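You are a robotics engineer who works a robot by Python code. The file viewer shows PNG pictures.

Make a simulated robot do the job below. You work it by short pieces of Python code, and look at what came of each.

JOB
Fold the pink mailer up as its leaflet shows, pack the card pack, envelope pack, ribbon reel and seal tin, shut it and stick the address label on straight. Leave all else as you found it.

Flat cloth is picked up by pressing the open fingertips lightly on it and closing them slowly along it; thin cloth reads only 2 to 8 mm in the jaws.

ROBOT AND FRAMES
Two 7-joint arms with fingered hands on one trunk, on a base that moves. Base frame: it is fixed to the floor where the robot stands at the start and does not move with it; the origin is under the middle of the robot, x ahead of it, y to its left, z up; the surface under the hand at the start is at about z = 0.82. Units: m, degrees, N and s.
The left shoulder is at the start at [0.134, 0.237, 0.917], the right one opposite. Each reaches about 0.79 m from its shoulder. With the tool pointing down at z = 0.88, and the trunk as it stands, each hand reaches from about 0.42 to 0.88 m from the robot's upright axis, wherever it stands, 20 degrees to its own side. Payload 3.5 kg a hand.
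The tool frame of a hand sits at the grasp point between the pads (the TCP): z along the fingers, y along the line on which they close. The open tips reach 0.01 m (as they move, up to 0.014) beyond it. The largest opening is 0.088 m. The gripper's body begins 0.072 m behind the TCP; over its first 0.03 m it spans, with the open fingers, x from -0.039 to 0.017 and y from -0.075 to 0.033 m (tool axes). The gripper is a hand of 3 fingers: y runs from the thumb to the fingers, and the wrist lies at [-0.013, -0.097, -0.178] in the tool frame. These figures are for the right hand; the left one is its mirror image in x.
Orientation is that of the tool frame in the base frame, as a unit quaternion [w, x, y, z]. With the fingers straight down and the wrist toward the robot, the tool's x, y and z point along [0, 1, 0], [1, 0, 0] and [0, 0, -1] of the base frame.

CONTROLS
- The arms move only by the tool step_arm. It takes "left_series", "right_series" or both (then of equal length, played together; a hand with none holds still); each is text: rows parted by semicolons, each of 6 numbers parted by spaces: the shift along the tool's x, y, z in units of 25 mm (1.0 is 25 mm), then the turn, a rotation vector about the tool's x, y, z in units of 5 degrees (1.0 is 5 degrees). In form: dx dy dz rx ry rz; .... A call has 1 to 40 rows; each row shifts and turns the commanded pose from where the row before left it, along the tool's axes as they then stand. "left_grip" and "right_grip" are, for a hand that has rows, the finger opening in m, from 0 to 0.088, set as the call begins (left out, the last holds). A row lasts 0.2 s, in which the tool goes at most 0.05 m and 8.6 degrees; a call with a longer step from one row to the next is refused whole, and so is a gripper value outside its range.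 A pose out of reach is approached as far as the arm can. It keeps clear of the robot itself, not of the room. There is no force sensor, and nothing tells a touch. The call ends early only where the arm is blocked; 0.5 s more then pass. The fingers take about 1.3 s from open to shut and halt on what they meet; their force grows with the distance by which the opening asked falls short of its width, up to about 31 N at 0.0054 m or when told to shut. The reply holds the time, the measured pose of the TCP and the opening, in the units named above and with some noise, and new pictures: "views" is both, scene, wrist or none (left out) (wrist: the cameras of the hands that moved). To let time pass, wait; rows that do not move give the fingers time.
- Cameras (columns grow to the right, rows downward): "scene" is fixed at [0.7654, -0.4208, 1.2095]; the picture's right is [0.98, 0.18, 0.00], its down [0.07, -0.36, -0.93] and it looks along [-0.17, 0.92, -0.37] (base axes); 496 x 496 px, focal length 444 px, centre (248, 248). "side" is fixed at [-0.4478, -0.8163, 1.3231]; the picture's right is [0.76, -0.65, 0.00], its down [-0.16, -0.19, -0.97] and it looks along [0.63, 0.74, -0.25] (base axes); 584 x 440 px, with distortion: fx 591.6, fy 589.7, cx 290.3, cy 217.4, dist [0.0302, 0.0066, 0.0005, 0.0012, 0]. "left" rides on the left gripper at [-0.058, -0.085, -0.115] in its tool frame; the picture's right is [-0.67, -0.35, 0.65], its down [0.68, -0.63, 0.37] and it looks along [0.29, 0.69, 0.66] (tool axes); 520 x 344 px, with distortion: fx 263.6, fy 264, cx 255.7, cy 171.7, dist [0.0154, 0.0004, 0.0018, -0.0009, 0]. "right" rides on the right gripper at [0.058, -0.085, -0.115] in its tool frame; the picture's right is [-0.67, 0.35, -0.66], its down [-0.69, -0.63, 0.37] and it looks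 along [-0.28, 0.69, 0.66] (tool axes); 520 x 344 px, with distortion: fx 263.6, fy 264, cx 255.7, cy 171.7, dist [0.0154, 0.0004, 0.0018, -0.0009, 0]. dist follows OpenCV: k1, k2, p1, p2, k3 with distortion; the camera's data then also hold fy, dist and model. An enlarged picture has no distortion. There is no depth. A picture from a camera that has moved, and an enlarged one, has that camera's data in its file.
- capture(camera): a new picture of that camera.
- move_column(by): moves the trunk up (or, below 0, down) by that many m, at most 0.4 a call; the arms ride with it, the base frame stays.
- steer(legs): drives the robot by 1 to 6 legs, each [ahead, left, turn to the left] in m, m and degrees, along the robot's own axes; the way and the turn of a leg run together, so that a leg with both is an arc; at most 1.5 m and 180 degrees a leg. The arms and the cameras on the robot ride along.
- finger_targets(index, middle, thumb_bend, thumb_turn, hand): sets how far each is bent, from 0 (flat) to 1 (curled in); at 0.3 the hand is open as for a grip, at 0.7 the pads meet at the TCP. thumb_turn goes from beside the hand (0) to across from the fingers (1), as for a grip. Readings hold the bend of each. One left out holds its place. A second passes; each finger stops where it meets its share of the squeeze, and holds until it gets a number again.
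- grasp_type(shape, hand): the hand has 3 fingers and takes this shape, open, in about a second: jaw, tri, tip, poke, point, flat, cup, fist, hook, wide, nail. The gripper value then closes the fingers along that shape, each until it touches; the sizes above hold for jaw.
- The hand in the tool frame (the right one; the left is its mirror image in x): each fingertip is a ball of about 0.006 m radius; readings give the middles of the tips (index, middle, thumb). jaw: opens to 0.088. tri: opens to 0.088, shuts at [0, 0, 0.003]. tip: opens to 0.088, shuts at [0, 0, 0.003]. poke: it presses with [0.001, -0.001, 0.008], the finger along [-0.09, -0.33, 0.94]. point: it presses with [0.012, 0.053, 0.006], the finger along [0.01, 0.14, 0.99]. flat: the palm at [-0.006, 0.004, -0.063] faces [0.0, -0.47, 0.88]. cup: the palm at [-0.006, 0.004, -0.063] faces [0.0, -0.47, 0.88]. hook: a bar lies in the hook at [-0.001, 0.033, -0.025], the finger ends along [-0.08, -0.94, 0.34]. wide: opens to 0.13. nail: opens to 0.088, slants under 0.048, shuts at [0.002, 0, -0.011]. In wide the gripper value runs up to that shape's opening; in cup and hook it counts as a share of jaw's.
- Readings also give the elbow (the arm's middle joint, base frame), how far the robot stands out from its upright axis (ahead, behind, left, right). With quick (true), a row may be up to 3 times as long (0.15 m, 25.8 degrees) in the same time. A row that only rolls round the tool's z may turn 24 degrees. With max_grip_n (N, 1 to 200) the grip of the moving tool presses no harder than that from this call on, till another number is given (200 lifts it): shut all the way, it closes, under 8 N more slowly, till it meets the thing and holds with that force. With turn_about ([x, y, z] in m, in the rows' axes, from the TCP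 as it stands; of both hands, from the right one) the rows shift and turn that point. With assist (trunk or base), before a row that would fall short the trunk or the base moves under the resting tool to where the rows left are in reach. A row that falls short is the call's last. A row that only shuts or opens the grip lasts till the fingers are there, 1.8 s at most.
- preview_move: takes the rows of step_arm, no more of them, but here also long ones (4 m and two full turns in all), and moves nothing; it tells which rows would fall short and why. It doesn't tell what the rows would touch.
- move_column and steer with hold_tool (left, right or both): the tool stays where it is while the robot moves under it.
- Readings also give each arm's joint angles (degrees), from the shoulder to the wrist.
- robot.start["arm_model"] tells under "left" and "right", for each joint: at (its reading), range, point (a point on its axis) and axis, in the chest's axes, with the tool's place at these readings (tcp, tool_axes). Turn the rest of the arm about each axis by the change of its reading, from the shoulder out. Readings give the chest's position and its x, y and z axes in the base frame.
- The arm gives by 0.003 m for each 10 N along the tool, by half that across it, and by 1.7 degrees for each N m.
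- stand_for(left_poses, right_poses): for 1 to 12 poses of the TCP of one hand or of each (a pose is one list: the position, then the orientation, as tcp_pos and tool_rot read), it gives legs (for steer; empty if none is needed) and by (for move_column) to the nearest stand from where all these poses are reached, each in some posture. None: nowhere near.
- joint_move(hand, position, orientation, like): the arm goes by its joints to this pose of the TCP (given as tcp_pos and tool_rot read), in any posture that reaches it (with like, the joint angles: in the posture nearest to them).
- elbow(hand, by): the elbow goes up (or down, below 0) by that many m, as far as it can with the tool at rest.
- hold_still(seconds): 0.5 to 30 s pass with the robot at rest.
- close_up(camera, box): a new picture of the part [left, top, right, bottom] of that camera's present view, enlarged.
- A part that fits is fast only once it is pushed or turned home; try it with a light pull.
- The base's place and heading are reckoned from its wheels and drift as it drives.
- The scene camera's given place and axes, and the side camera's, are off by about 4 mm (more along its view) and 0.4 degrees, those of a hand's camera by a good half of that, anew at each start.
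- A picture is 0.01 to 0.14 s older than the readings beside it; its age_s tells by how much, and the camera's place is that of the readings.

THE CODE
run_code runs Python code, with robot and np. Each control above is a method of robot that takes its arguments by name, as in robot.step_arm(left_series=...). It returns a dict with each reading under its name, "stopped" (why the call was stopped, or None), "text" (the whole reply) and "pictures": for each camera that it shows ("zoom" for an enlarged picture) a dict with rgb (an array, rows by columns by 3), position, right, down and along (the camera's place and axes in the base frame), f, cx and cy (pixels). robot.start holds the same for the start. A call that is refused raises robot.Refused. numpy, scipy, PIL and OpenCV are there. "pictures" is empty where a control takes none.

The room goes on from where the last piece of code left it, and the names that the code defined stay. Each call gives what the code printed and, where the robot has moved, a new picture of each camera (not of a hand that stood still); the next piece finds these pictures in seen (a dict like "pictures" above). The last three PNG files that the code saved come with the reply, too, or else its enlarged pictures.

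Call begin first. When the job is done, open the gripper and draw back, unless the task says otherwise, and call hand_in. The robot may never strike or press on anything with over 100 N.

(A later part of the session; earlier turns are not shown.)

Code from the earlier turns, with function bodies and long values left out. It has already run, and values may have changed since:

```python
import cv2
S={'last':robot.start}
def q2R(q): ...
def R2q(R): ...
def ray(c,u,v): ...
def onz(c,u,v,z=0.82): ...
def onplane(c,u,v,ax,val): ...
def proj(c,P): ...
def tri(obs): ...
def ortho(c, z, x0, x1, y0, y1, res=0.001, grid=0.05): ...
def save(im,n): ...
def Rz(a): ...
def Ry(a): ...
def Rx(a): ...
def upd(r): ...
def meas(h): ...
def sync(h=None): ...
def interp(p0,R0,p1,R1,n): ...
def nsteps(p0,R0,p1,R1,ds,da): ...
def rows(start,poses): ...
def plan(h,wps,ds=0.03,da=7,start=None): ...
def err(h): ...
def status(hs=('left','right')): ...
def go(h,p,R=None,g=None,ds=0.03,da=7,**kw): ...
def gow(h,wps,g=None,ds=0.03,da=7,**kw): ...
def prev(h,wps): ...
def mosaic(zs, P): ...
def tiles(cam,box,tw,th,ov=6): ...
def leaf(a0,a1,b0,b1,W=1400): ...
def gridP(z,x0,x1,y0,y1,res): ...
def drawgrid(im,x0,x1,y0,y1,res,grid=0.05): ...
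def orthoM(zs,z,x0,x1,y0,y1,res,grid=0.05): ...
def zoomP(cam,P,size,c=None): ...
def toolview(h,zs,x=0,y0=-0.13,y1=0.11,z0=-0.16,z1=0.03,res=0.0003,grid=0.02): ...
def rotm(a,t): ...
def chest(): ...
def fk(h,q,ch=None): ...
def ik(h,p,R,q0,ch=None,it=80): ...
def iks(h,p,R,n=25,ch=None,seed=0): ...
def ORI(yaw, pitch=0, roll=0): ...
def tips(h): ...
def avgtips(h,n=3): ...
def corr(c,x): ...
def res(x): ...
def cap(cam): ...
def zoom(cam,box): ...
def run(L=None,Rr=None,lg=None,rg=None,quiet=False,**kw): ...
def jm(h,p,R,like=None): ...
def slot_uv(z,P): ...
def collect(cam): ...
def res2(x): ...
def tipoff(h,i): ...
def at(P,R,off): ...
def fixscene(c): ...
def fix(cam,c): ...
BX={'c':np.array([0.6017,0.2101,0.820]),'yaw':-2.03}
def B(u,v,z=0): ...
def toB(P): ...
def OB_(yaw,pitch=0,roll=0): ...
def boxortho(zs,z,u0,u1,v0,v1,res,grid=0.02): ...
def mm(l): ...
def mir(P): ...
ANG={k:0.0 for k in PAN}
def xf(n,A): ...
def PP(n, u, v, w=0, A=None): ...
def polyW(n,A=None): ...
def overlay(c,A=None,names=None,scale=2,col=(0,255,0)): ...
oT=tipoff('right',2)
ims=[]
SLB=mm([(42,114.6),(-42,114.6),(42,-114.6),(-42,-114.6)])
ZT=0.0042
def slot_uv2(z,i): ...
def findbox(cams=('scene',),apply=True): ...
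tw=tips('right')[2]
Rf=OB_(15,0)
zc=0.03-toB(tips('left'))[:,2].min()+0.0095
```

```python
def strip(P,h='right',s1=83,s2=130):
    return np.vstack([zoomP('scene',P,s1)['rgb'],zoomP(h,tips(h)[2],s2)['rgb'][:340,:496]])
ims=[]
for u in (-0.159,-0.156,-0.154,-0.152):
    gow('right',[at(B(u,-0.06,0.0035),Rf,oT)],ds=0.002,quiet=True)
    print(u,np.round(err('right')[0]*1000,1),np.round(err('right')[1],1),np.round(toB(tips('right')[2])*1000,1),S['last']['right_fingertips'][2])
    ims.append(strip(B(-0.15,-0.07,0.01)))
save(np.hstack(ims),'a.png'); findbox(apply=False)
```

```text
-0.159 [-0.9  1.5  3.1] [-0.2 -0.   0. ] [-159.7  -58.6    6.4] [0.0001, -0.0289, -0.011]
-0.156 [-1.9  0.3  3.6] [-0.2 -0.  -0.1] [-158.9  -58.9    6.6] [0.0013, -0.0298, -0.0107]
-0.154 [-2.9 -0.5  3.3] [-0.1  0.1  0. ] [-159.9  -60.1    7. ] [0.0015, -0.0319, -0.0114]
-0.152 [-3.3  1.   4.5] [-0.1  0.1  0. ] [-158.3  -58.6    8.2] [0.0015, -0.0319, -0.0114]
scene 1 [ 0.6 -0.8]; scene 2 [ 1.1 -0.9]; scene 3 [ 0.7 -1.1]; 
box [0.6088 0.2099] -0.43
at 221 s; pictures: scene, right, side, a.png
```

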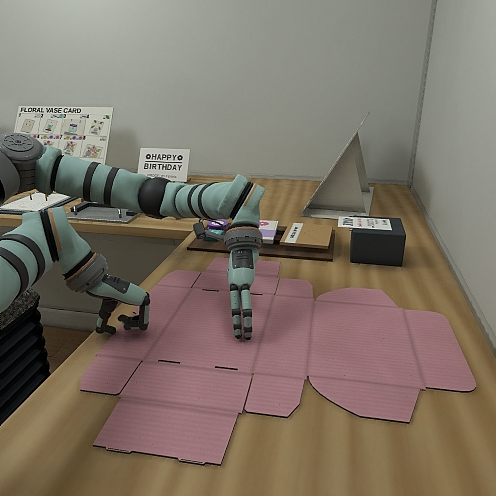

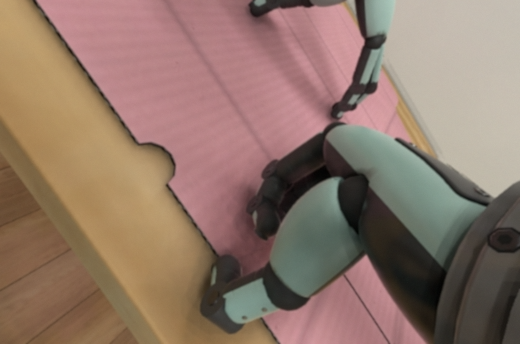

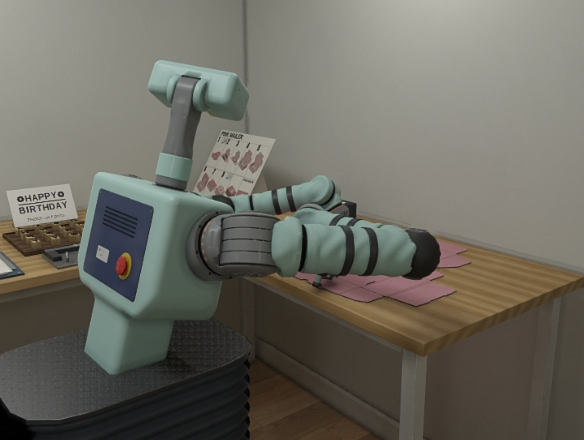

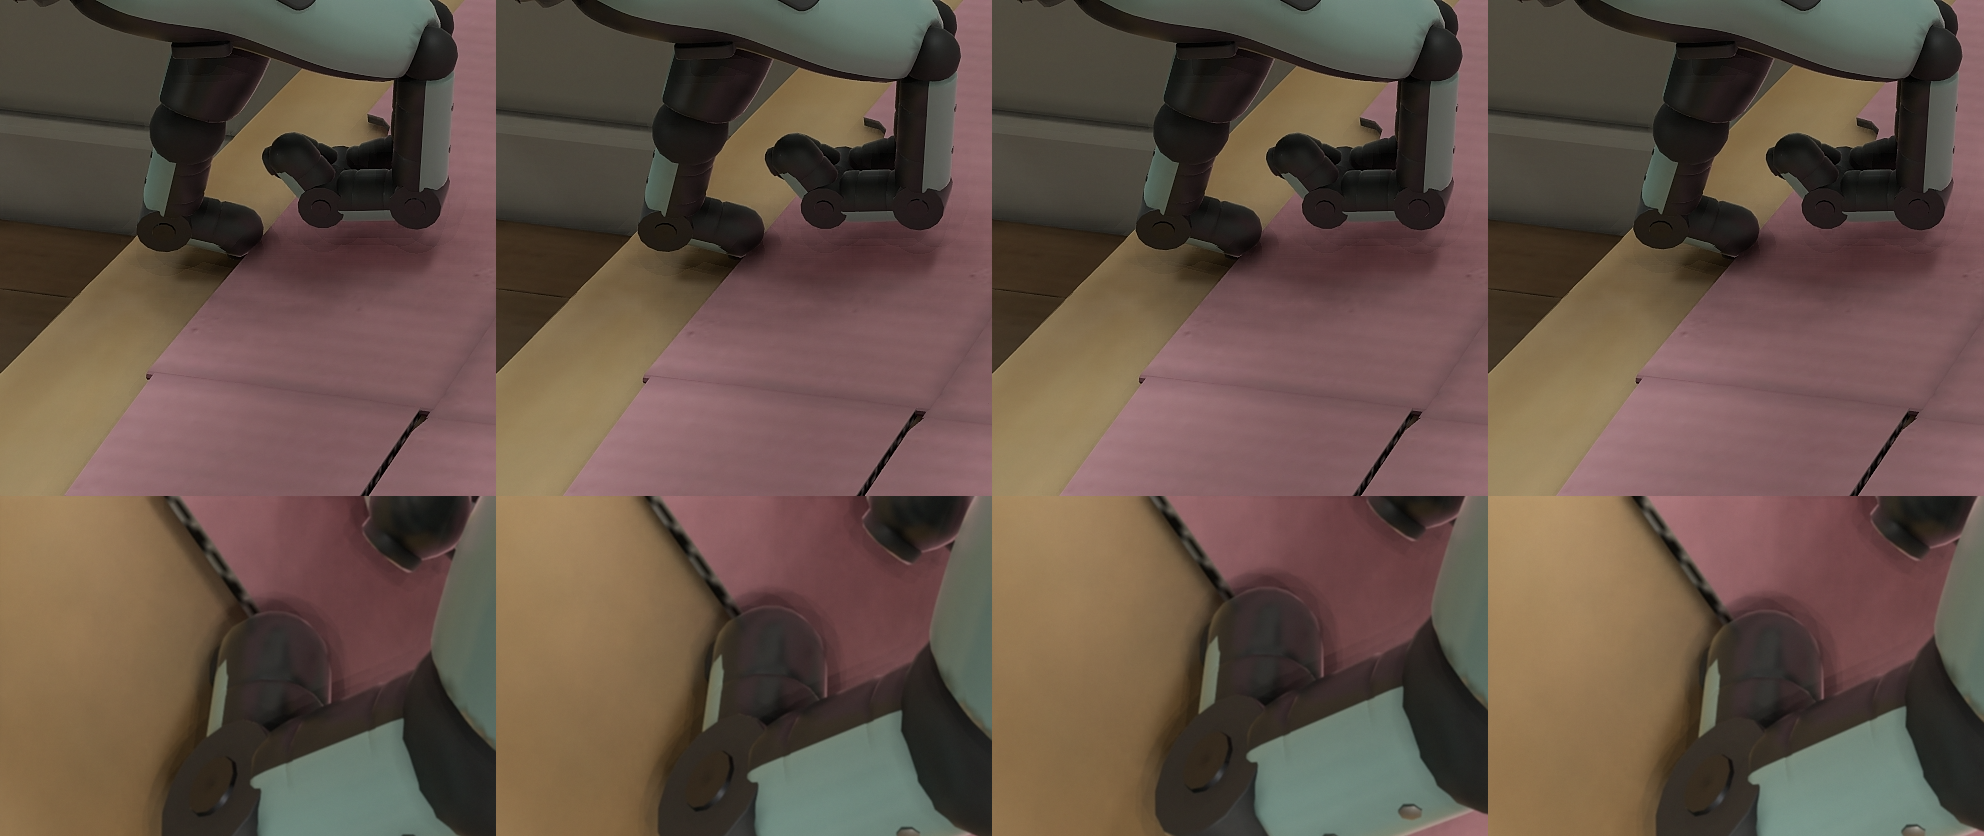

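```python
ims=[]
for u,z in ((-0.152,0.007),(-0.152,0.010),(-0.1515,0.014),(-0.1505,0.020)):
    gow('right',[at(B(u,-0.06,z),Rf,oT)],ds=0.0015,quiet=True)
    print(u,np.round(err('right')[0]*1000,1),np.round(err('right')[1],1),np.round(toB(tips('right')[2])*1000,1),S['last']['right_fingertips'][2])
    ims.append(strip(B(-0.15,-0.07,0.01)))
save(np.hstack(ims),'a.png')
```

```text
-0.152 [-0.9  0.5  1.8] [-0.1 -0.1  0. ] [-155.1  -59.4    8.1] [0.001, -0.0312, -0.0105]
-0.152 [-1.9  0.6  1.6] [-0.1 -0.1  0. ] [-156.1  -59.3   10.9] [0.001, -0.0312, -0.0105]
-0.1515 [-2.6 -0.1  2.3] [-0.1 -0.1  0. ] [-156.3  -60.    15.6] [0.001, -0.0312, -0.0105]
-0.1505 [-1.9 -0.5  1.3] [-0.1 -0.1  0. ] [-154.6  -60.4   20.6] [0.001, -0.0312, -0.0105]
at 225 s; pictures: scene, right, side, a.png
```

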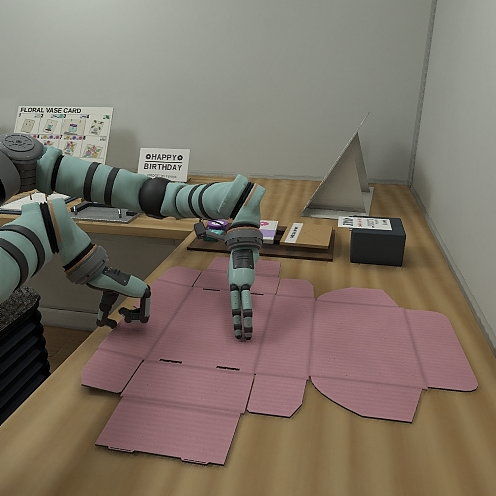

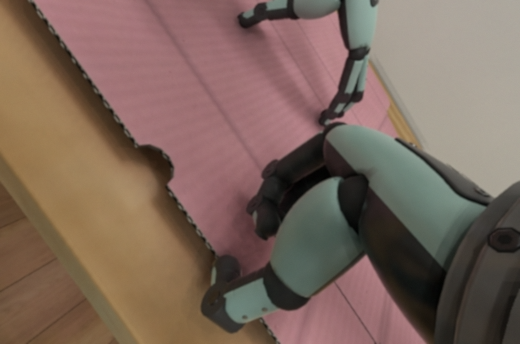

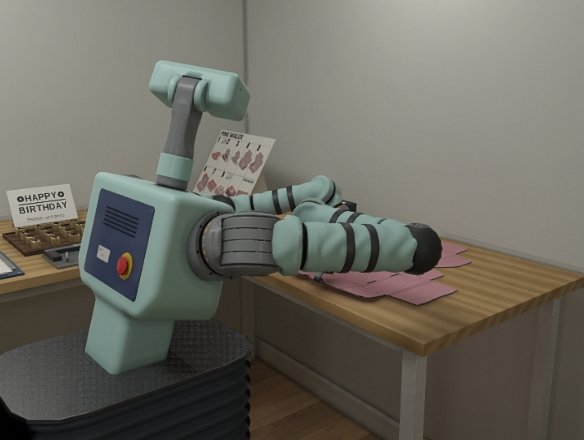

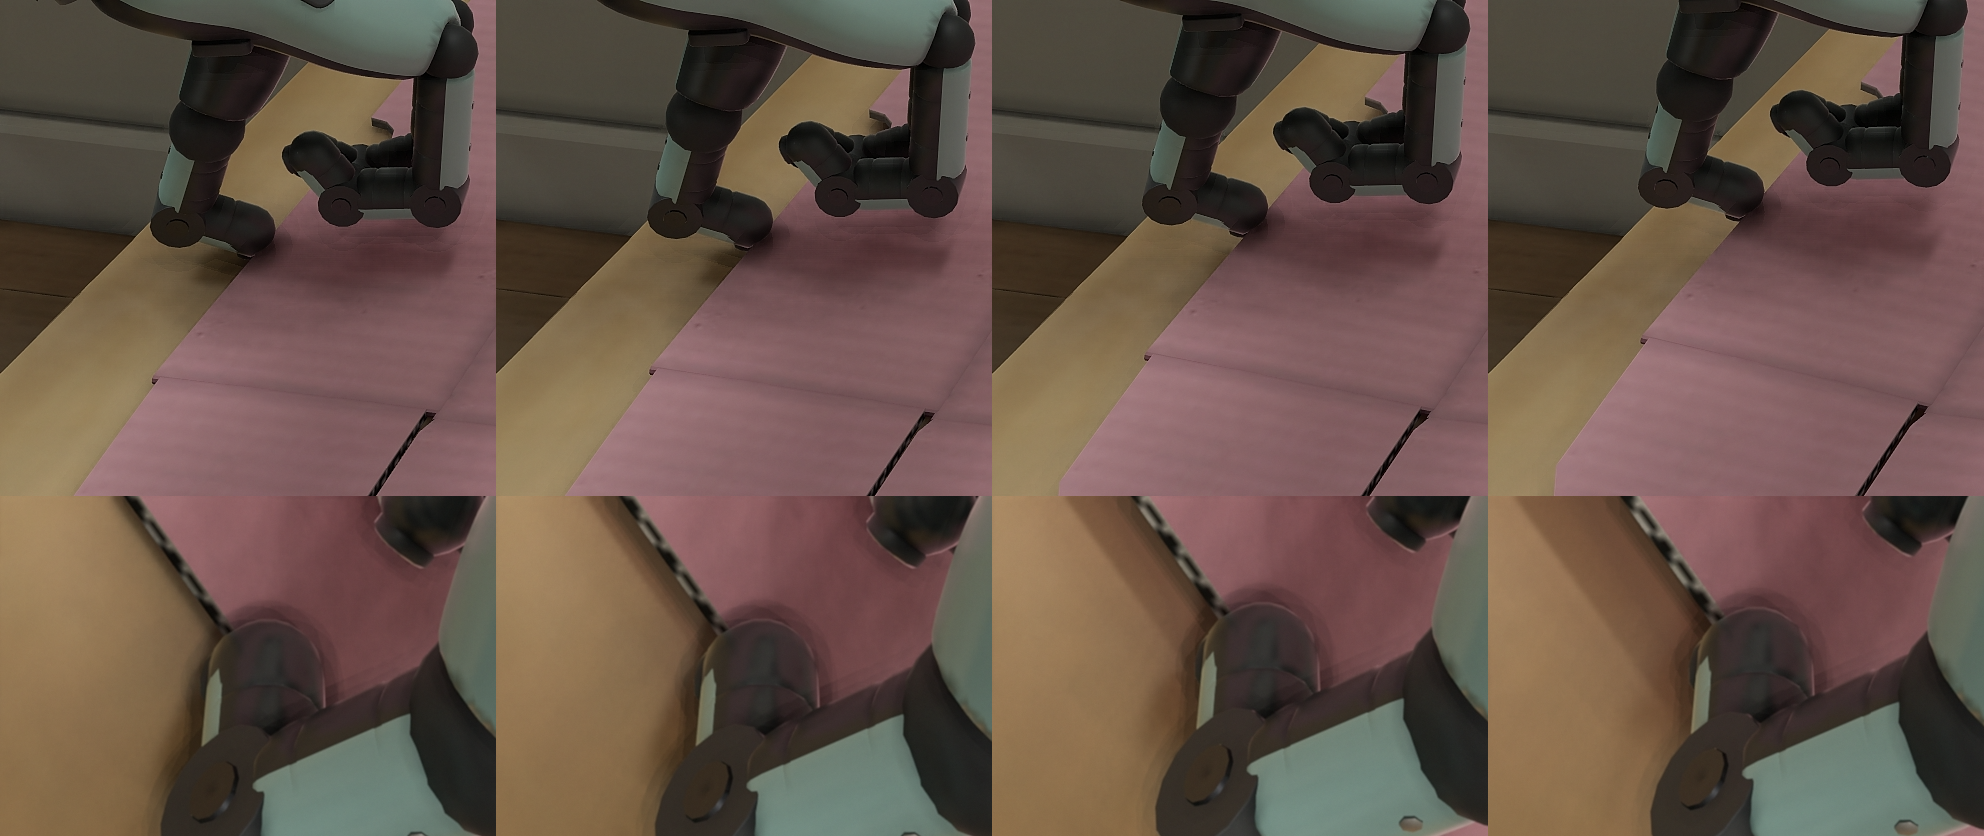

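```python
def arcF(th,r): t=np.radians(th); return np.array([-0.079-r*np.cos(t),0.002+r*np.sin(t)])
ims=[]
for seg in ((13,17,21,25),(29,33,37),(41,45,50)):
    w=[]
    for th in seg:
        e=arcF(th,0.0705)+[-0.003,0.005]; w.append(at(B(e[0],-0.06,e[1]),Rf,oT))
    gow('right',w,ds=0.003,quiet=True)
    print(th,np.round(err('right')[0]*1000,1),np.round(err('right')[1],1),np.round(toB(tips('right')[2])*1000,1),S['last']['right_fingertips'][2])
    ims.append(strip(B(-0.13,-0.07,0.03),s1=110))
save(np.hstack(ims),'a.png')
```

```text
25 [-1.2  0.2  1.9] [-0.  -0.3  0.2] [-150.3  -60.5   37.2] [0.0005, -0.0323, -0.0098]
37 [-2.3  0.5  1.8] [ 0.  -0.2  0.2] [-143.7  -60.3   49.7] [0.0005, -0.0323, -0.0098]
50 [-1.4 -1.7  2.1] [ 0.  -0.2  0.1] [-131.8  -62.4   61.6] [0.0005, -0.0323, -0.0098]
at 231 s; pictures: scene, right, side, a.png
```

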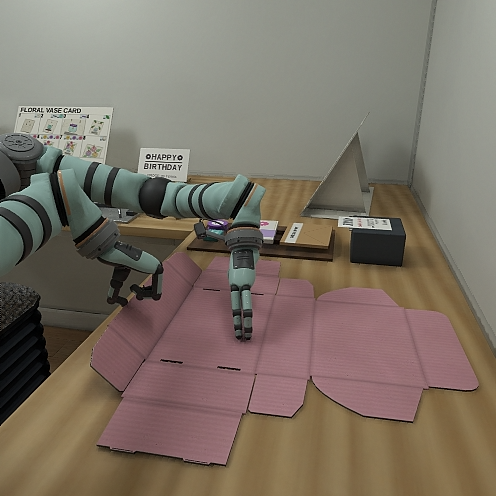

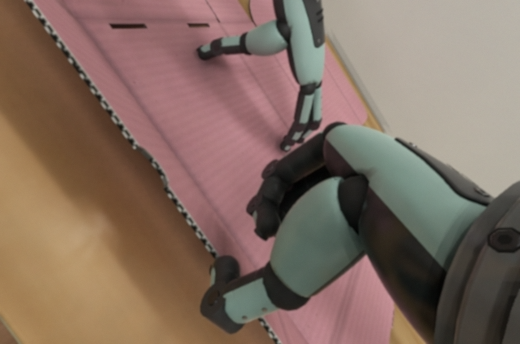

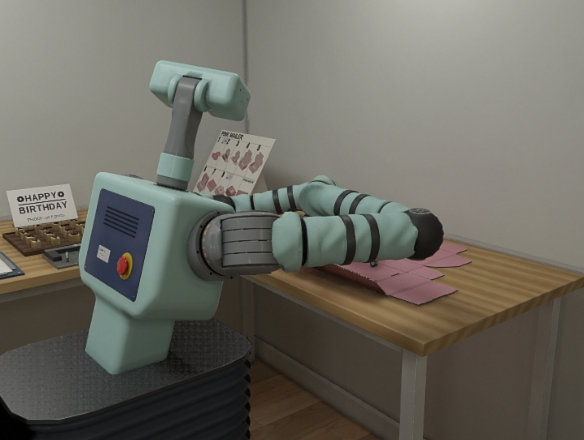

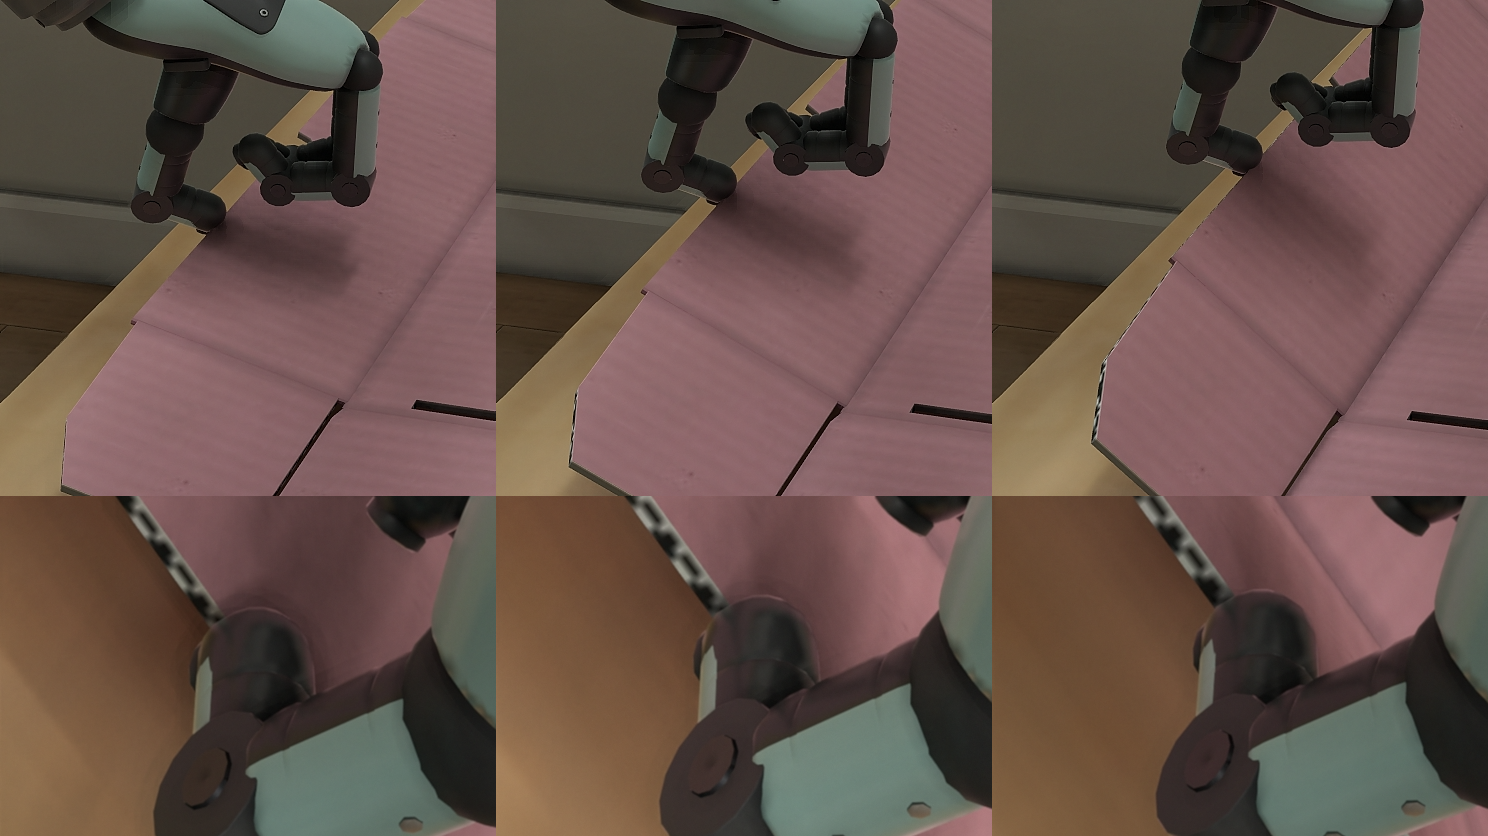

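```python
w=[]
for th in range(55,92,5):
    e=arcF(th,0.0712)+[-0.003,0.005]; w.append(at(B(e[0],-0.06,e[1]),Rf,oT))
gow('right',w,ds=0.004); print(np.round(toB(tips('right')[2])*1000,1))
findbox()
ANG['front']=90
z1=zoom('scene',[60,230,280,450]); save(overlay(z1,scale=2),'a.png')
gow('right',[at(B(-0.087,-0.06,0.084),Rf,oT),at(B(-0.12,-0.06,0.095),Rf,oT)],ds=0.005)
upd(robot.hold_still(seconds=2))
z2=zoom('scene',[60,230,280,450])
def fan(c,n,angs,names=None,A=None,scale=2):
    cols=[(0,255,0),(255,255,0),(0,255,255),(255,0,0),(0,0,255),(255,255,255)]
    d=dict(c); im=None
    for k,a in enumerate(angs):
        AA=dict(A or ANG); AA[n]=a
        o=overlay(c,AA,names or [n],scale,cols[k%6]); base=overlay(c,AA,['base'],scale)
        if im is None: im=base.copy()
        m=(o!=cv2.resize(np.ascontiguousarray(c['rgb']),None,fx=scale,fy=scale,interpolation=cv2.INTER_CUBIC)).any(2); im[m]=o[m]
    return im
save(fan(z2,'front',[50,60,70,80],['front','feR']),'b.png')
```

```text
right p [0.5524 0.1578 0.8901] err mm [-1.4 -0.7  3.1] deg [-0.  -0.3  0.1] w 0.0122 q [95.2, 50.1, -62.8, 113.0, 87.7, -99.6, 99.4] elb [0.3974, -0.1562, 1.0376]
clock 234.6 trunk [-0.12, 0.334] base [-0.0002, 0.1986, 0.0]
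[-85.1 -60.4  80.8]
scene 1 [ 2.4 -1.8]; scene 2 [ 5.  -1.1]; scene 3 [ 4.7 -2.1]; 
box [0.6117 0.2093] 0.12
right p [0.5204 0.1571 0.9062] err mm [0.4 1.1 2.4] deg [-0.  -0.3  0.1] w 0.0115 q [98.3, 52.8, -63.3, 120.3, 92.3, -103.2, 106.5] elb [0.3912, -0.1626, 1.0552]
clock 236.8 trunk [-0.12, 0.334] base [-0.0002, 0.1987, 0.0]
at 239 s; pictures: scene, right, side, a.png, b.png
```

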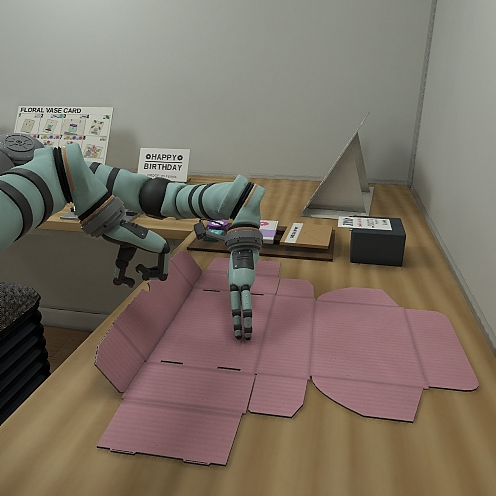

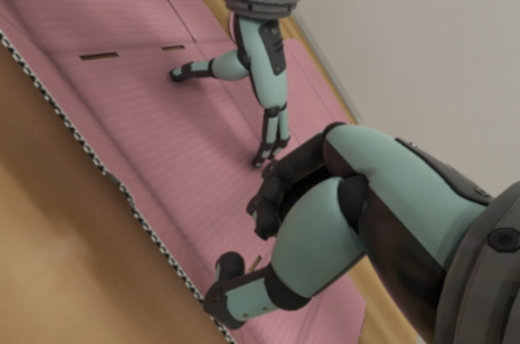

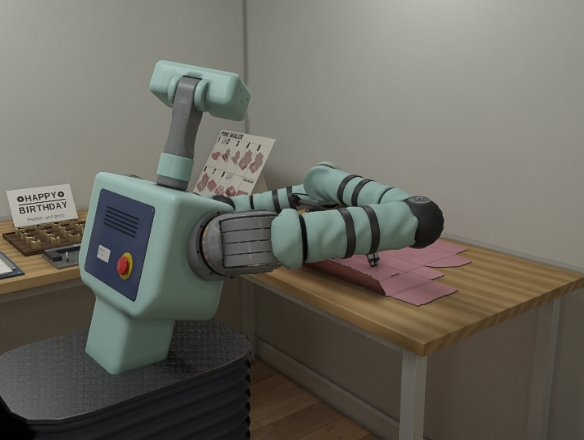

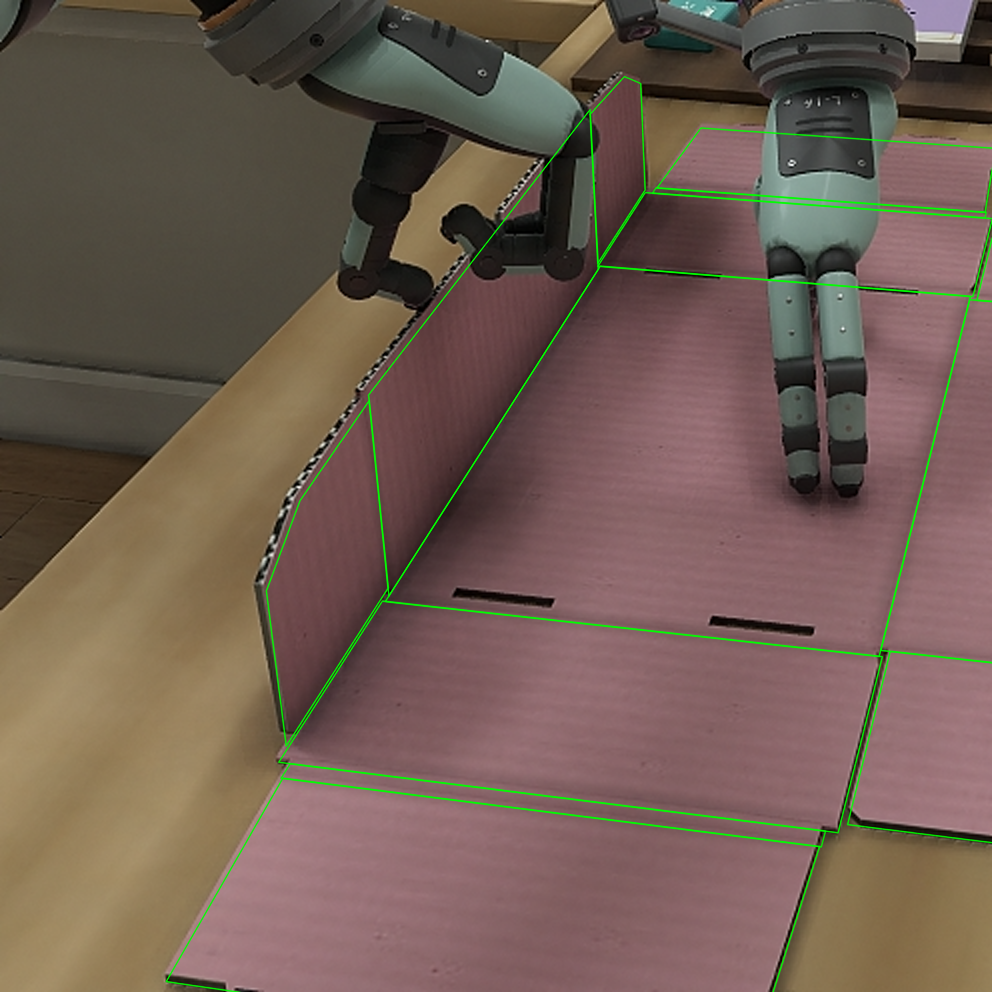

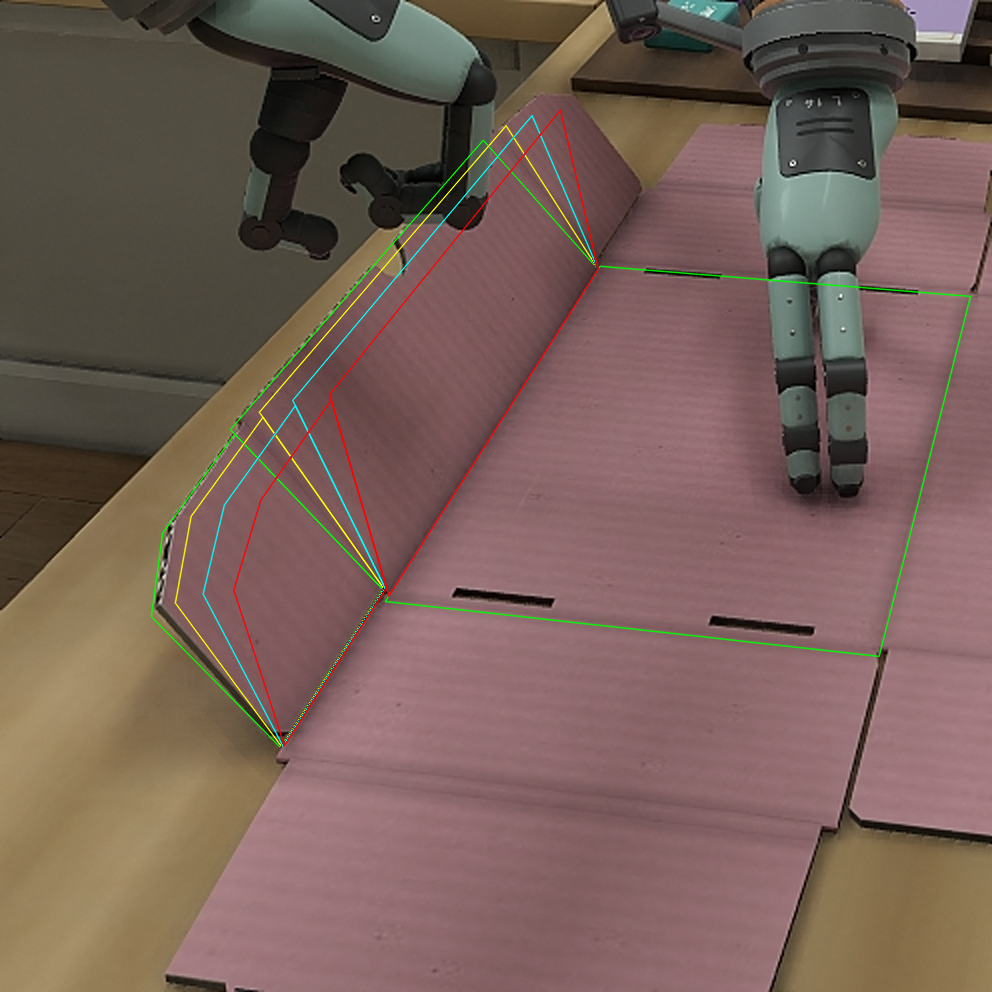

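```python
HZ=0.003
def pushF(th,r=0.065,off=0.009,v=-0.06):
    t=np.radians(th); d=np.array([-np.cos(t),np.sin(t)]); n=np.array([-np.sin(t),-np.cos(t)])
    e=np.array([-0.080,HZ])+r*d+off*n; return B(e[0],v,e[1]-0.0015)
Rf=OB_(15,0)
gow('right',[at(B(-0.155,-0.06,0.085),Rf,oT),at(B(-0.155,-0.06,0.045),Rf,oT),at(pushF(46),Rf,oT)],ds=0.012,quiet=True)
gow('right',[at(pushF(th),Rf,oT) for th in range(50,126,5)],ds=0.008); print(np.round(toB(tips('right')[2])*1000,1))
upd(robot.hold_still(seconds=1))
z1=zoom('scene',[60,230,280,450]); findbox(); save(fan(z1,'front',[115,125,135],['front','feR']),'a.png')
gow('right',[at(pushF(th),Rf,oT) for th in range(120,59,-10)],ds=0.012,quiet=True)
upd(robot.hold_still(seconds=2))
z2=zoom('scene',[60,230,280,450]); save(fan(z2,'front',[70,80,90],['front','feR']),'b.png')
```

```text
right p [0.5895 0.1566 0.8727] err mm [-0.4  0.1  4. ] deg [ 0.1  0.1 -0. ] w 0.0128 q [92.8, 47.8, -62.2, 104.9, 83.6, -94.3, 90.6] elb [0.4024, -0.1491, 1.0201]
clock 244.9 trunk [-0.12, 0.334] base [-0.0002, 0.1986, 0.0]
[-52.6 -59.3  63.1]
scene 2 [ 0.6 -0.1]; scene 3 [ 0.1 -0.3]; 
box [0.6117 0.2091] 0.26
at 250 s; pictures: scene, right, side, a.png, b.png
```

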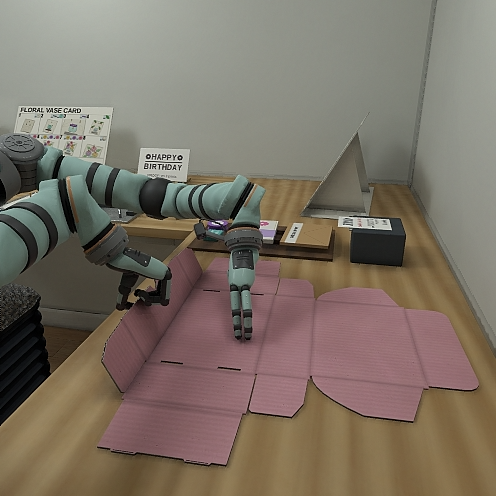

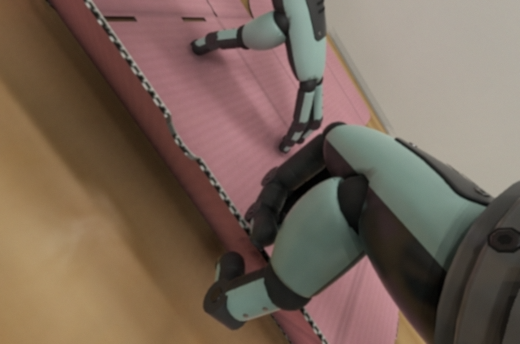

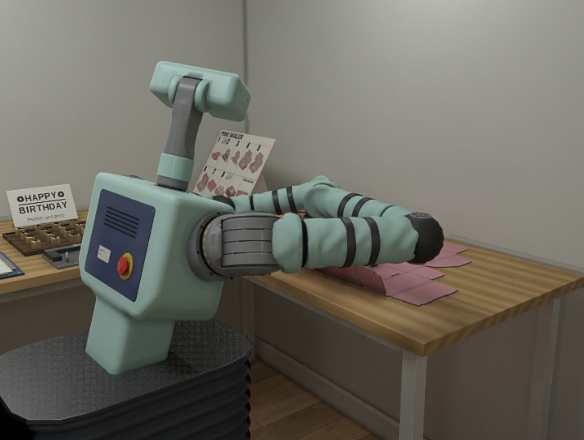

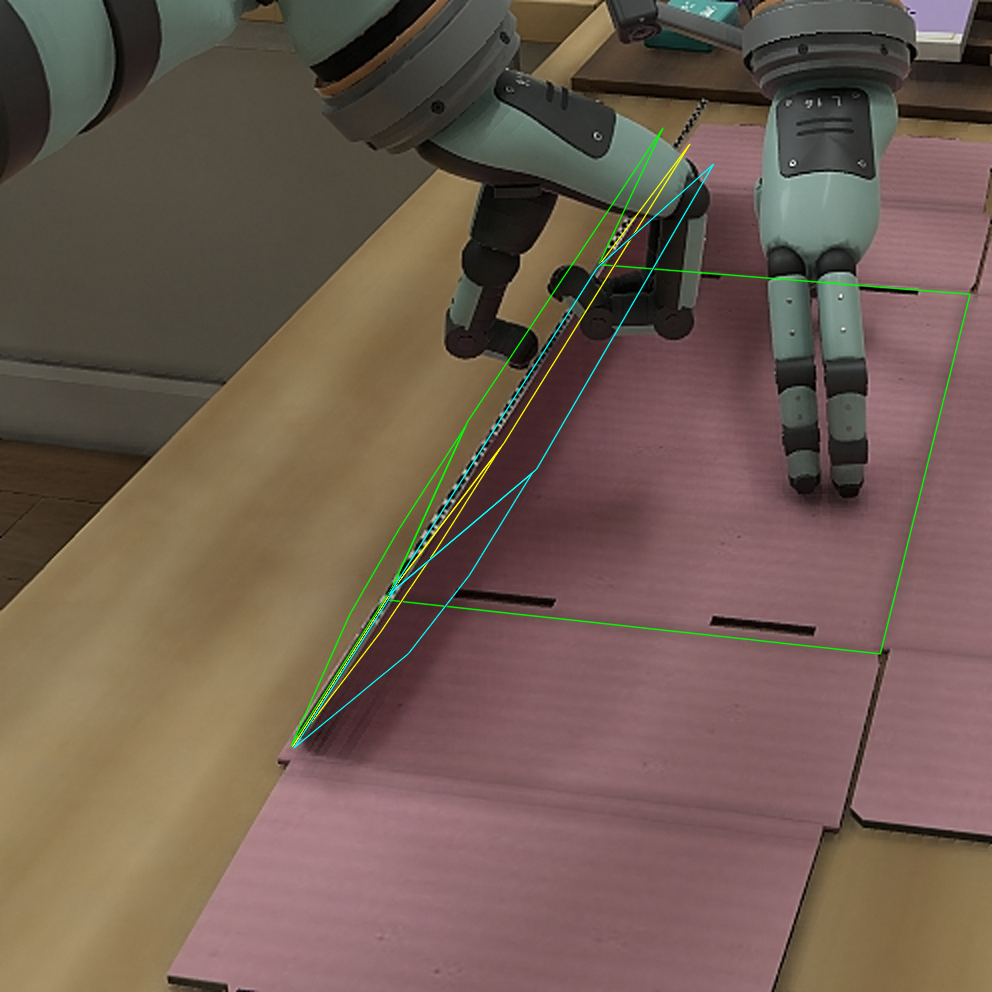

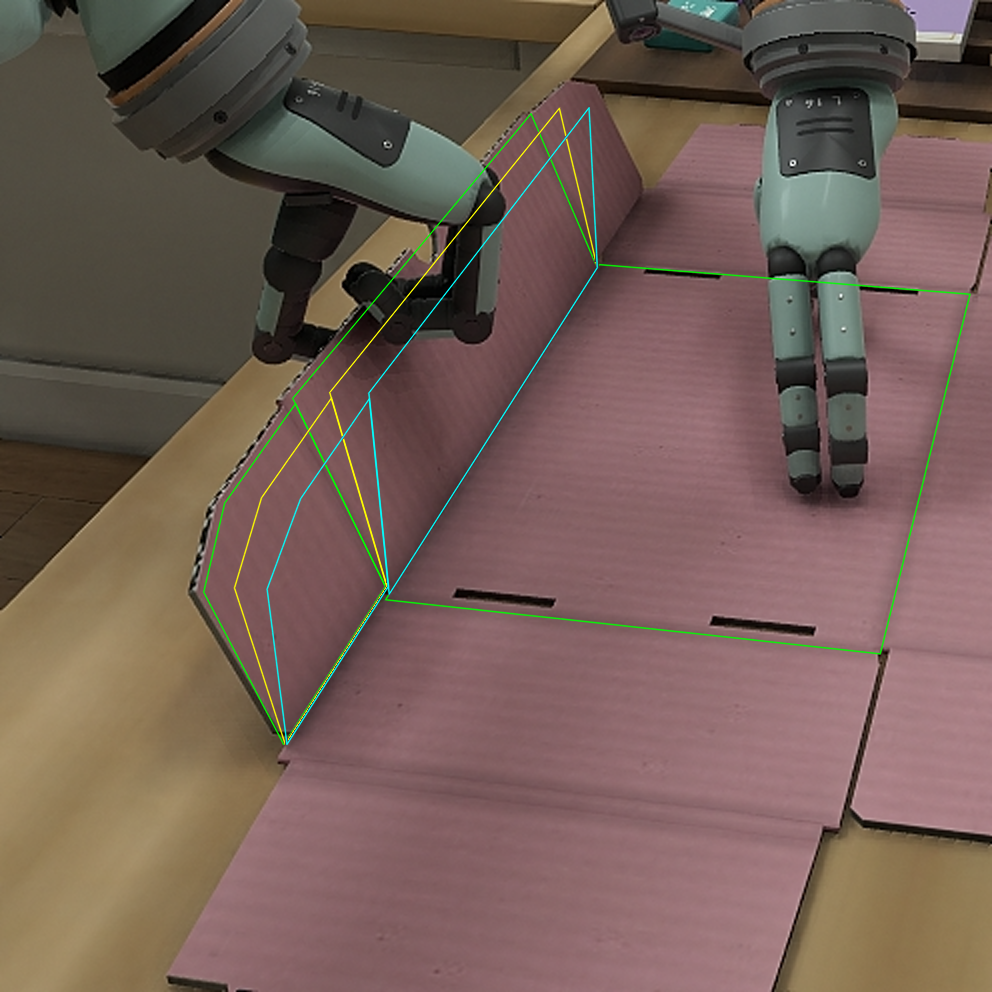

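```python
gow('right',[at(pushF(72),Rf,oT),at(B(-0.115,-0.06,0.10),Rf,oT)],ds=0.006,quiet=True)
upd(robot.hold_still(seconds=2))
z2=zoom('scene',[60,230,280,450]); save(fan(z2,'front',[70,80,90],['front','feR']),'b.png')
```

```text
at 255 s; pictures: scene, right, side, b.png
```

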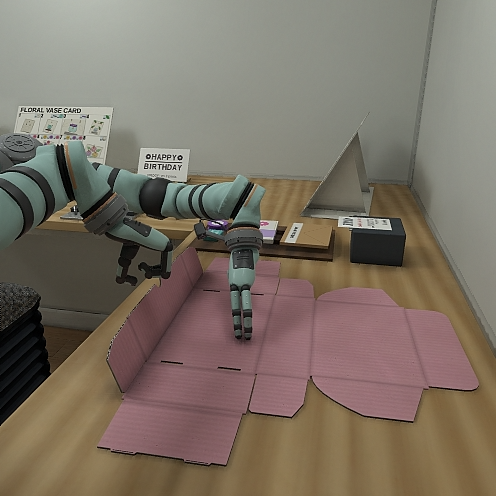

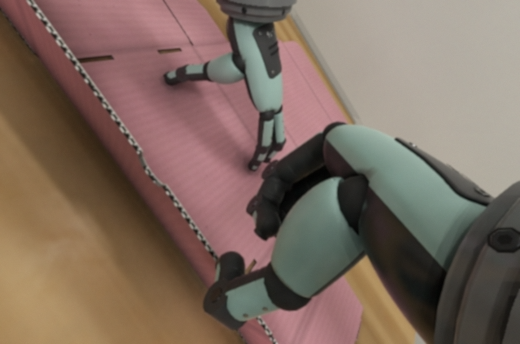

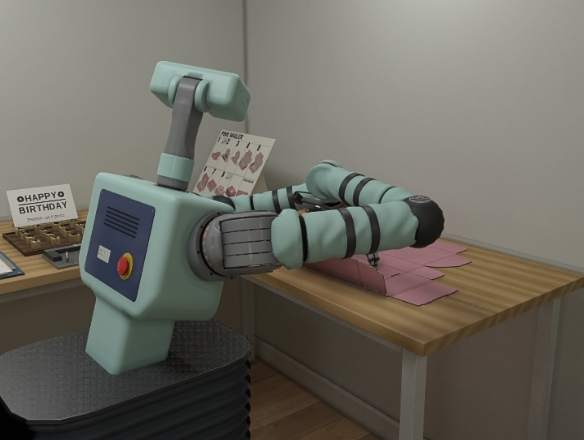

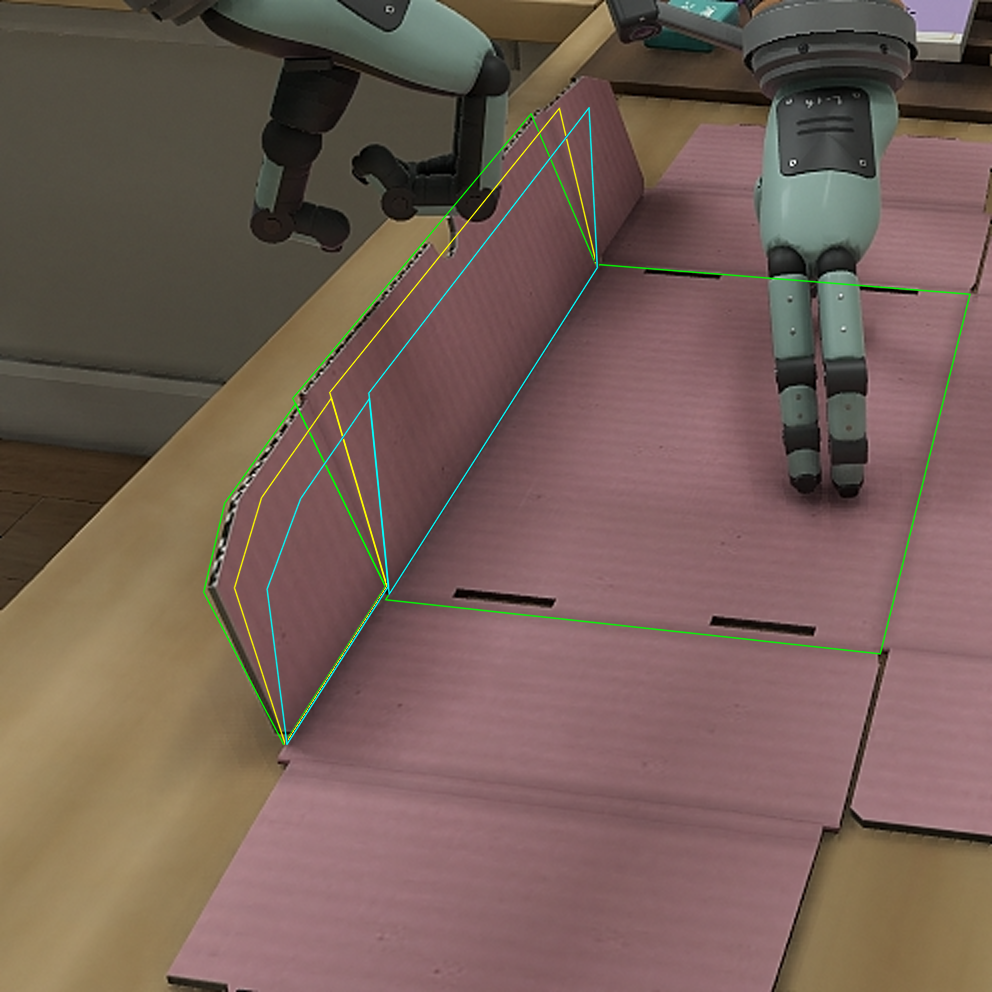

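```python
go('left',B(0.035,0.02,0.025),ds=0.01,quiet=True)
zL=0.0052-0.004
go('left',B(0.035,0.095,0.025),OB_(-80,0),ds=0.02,quiet=True)
go('left',B(0.035,0.095,-0.001),ds=0.006)
gow('right',[at(B(-0.135,-0.06,0.09),Rf,oT),at(pushF(66,0.067),Rf,oT)],ds=0.012,quiet=True)
gow('right',[at(pushF(th,0.066),Rf,oT) for th in range(70,141,5)],ds=0.008); print(np.round(toB(tips('right')[2])*1000,1),S['last']['right_fingertips'][2])
gow('right',[at(pushF(th,0.066),Rf,oT) for th in (144,148,152)],ds=0.004); print(np.round(toB(tips('right')[2])*1000,1),S['last']['right_fingertips'][2])
upd(robot.hold_still(seconds=1))
z1=zoom('scene',[60,230,280,450]); save(fan(z1,'front',[140,150,160],['front','feR']),'a.png')
gow('right',[at(pushF(th,0.066),Rf,oT) for th in range(145,94,-10)]+[at(B(-0.10,-0.06,0.075),Rf,oT),at(B(-0.11,-0.06,0.10),Rf,oT)],ds=0.012,quiet=True)
upd(robot.hold_still(seconds=2))
z2=zoom('scene',[60,230,280,450]); save(fan(z2,'front',[80,90,100],['front','feR']),'b.png')
```

```text
left p [0.6439 0.3052 0.8235] err mm [-2.4  1.   4.5] deg [-0.6 -0.3 -0. ] w 0.1097 q [78.9, 40.2, -39.2, 68.6, 117.0, -90.8, -18.1] elb [0.3909, 0.5464, 0.9489]
clock 258.9 trunk [-0.12, 0.334] base [-0.0002, 0.1987, 0.0]
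right p [0.6042 0.1562 0.8641] err mm [-0.7 -0.   4.5] deg [ 0.1  0.1 -0. ] w 0.0126 q [92.2, 46.7, -62.8, 100.9, 81.8, -91.4, 87.1] elb [0.4031, -0.145, 1.0139]
clock 264.7 trunk [-0.12, 0.334] base [-0.0002, 0.1986, 0.0]
[-38.2 -59.6  54.4] [0.0013, -0.0312, -0.0103]
right p [0.6123 0.158  0.8603] err mm [-1.9  1.8 11.1] deg [-0.1  0.5 -0. ] w 0.0132 q [91.9, 45.7, -62.7, 98.0, 81.6, -90.2, 84.7] elb [0.4017, -0.1382, 1.0119]
clock 266.4 trunk [-0.12, 0.334] base [-0.0003, 0.1986, 0.0]
[-31.1 -58.3  51.6] [0.0011, -0.0324, -0.011]
at 272 s; pictures: scene, right, left, side, a.png, b.png
```

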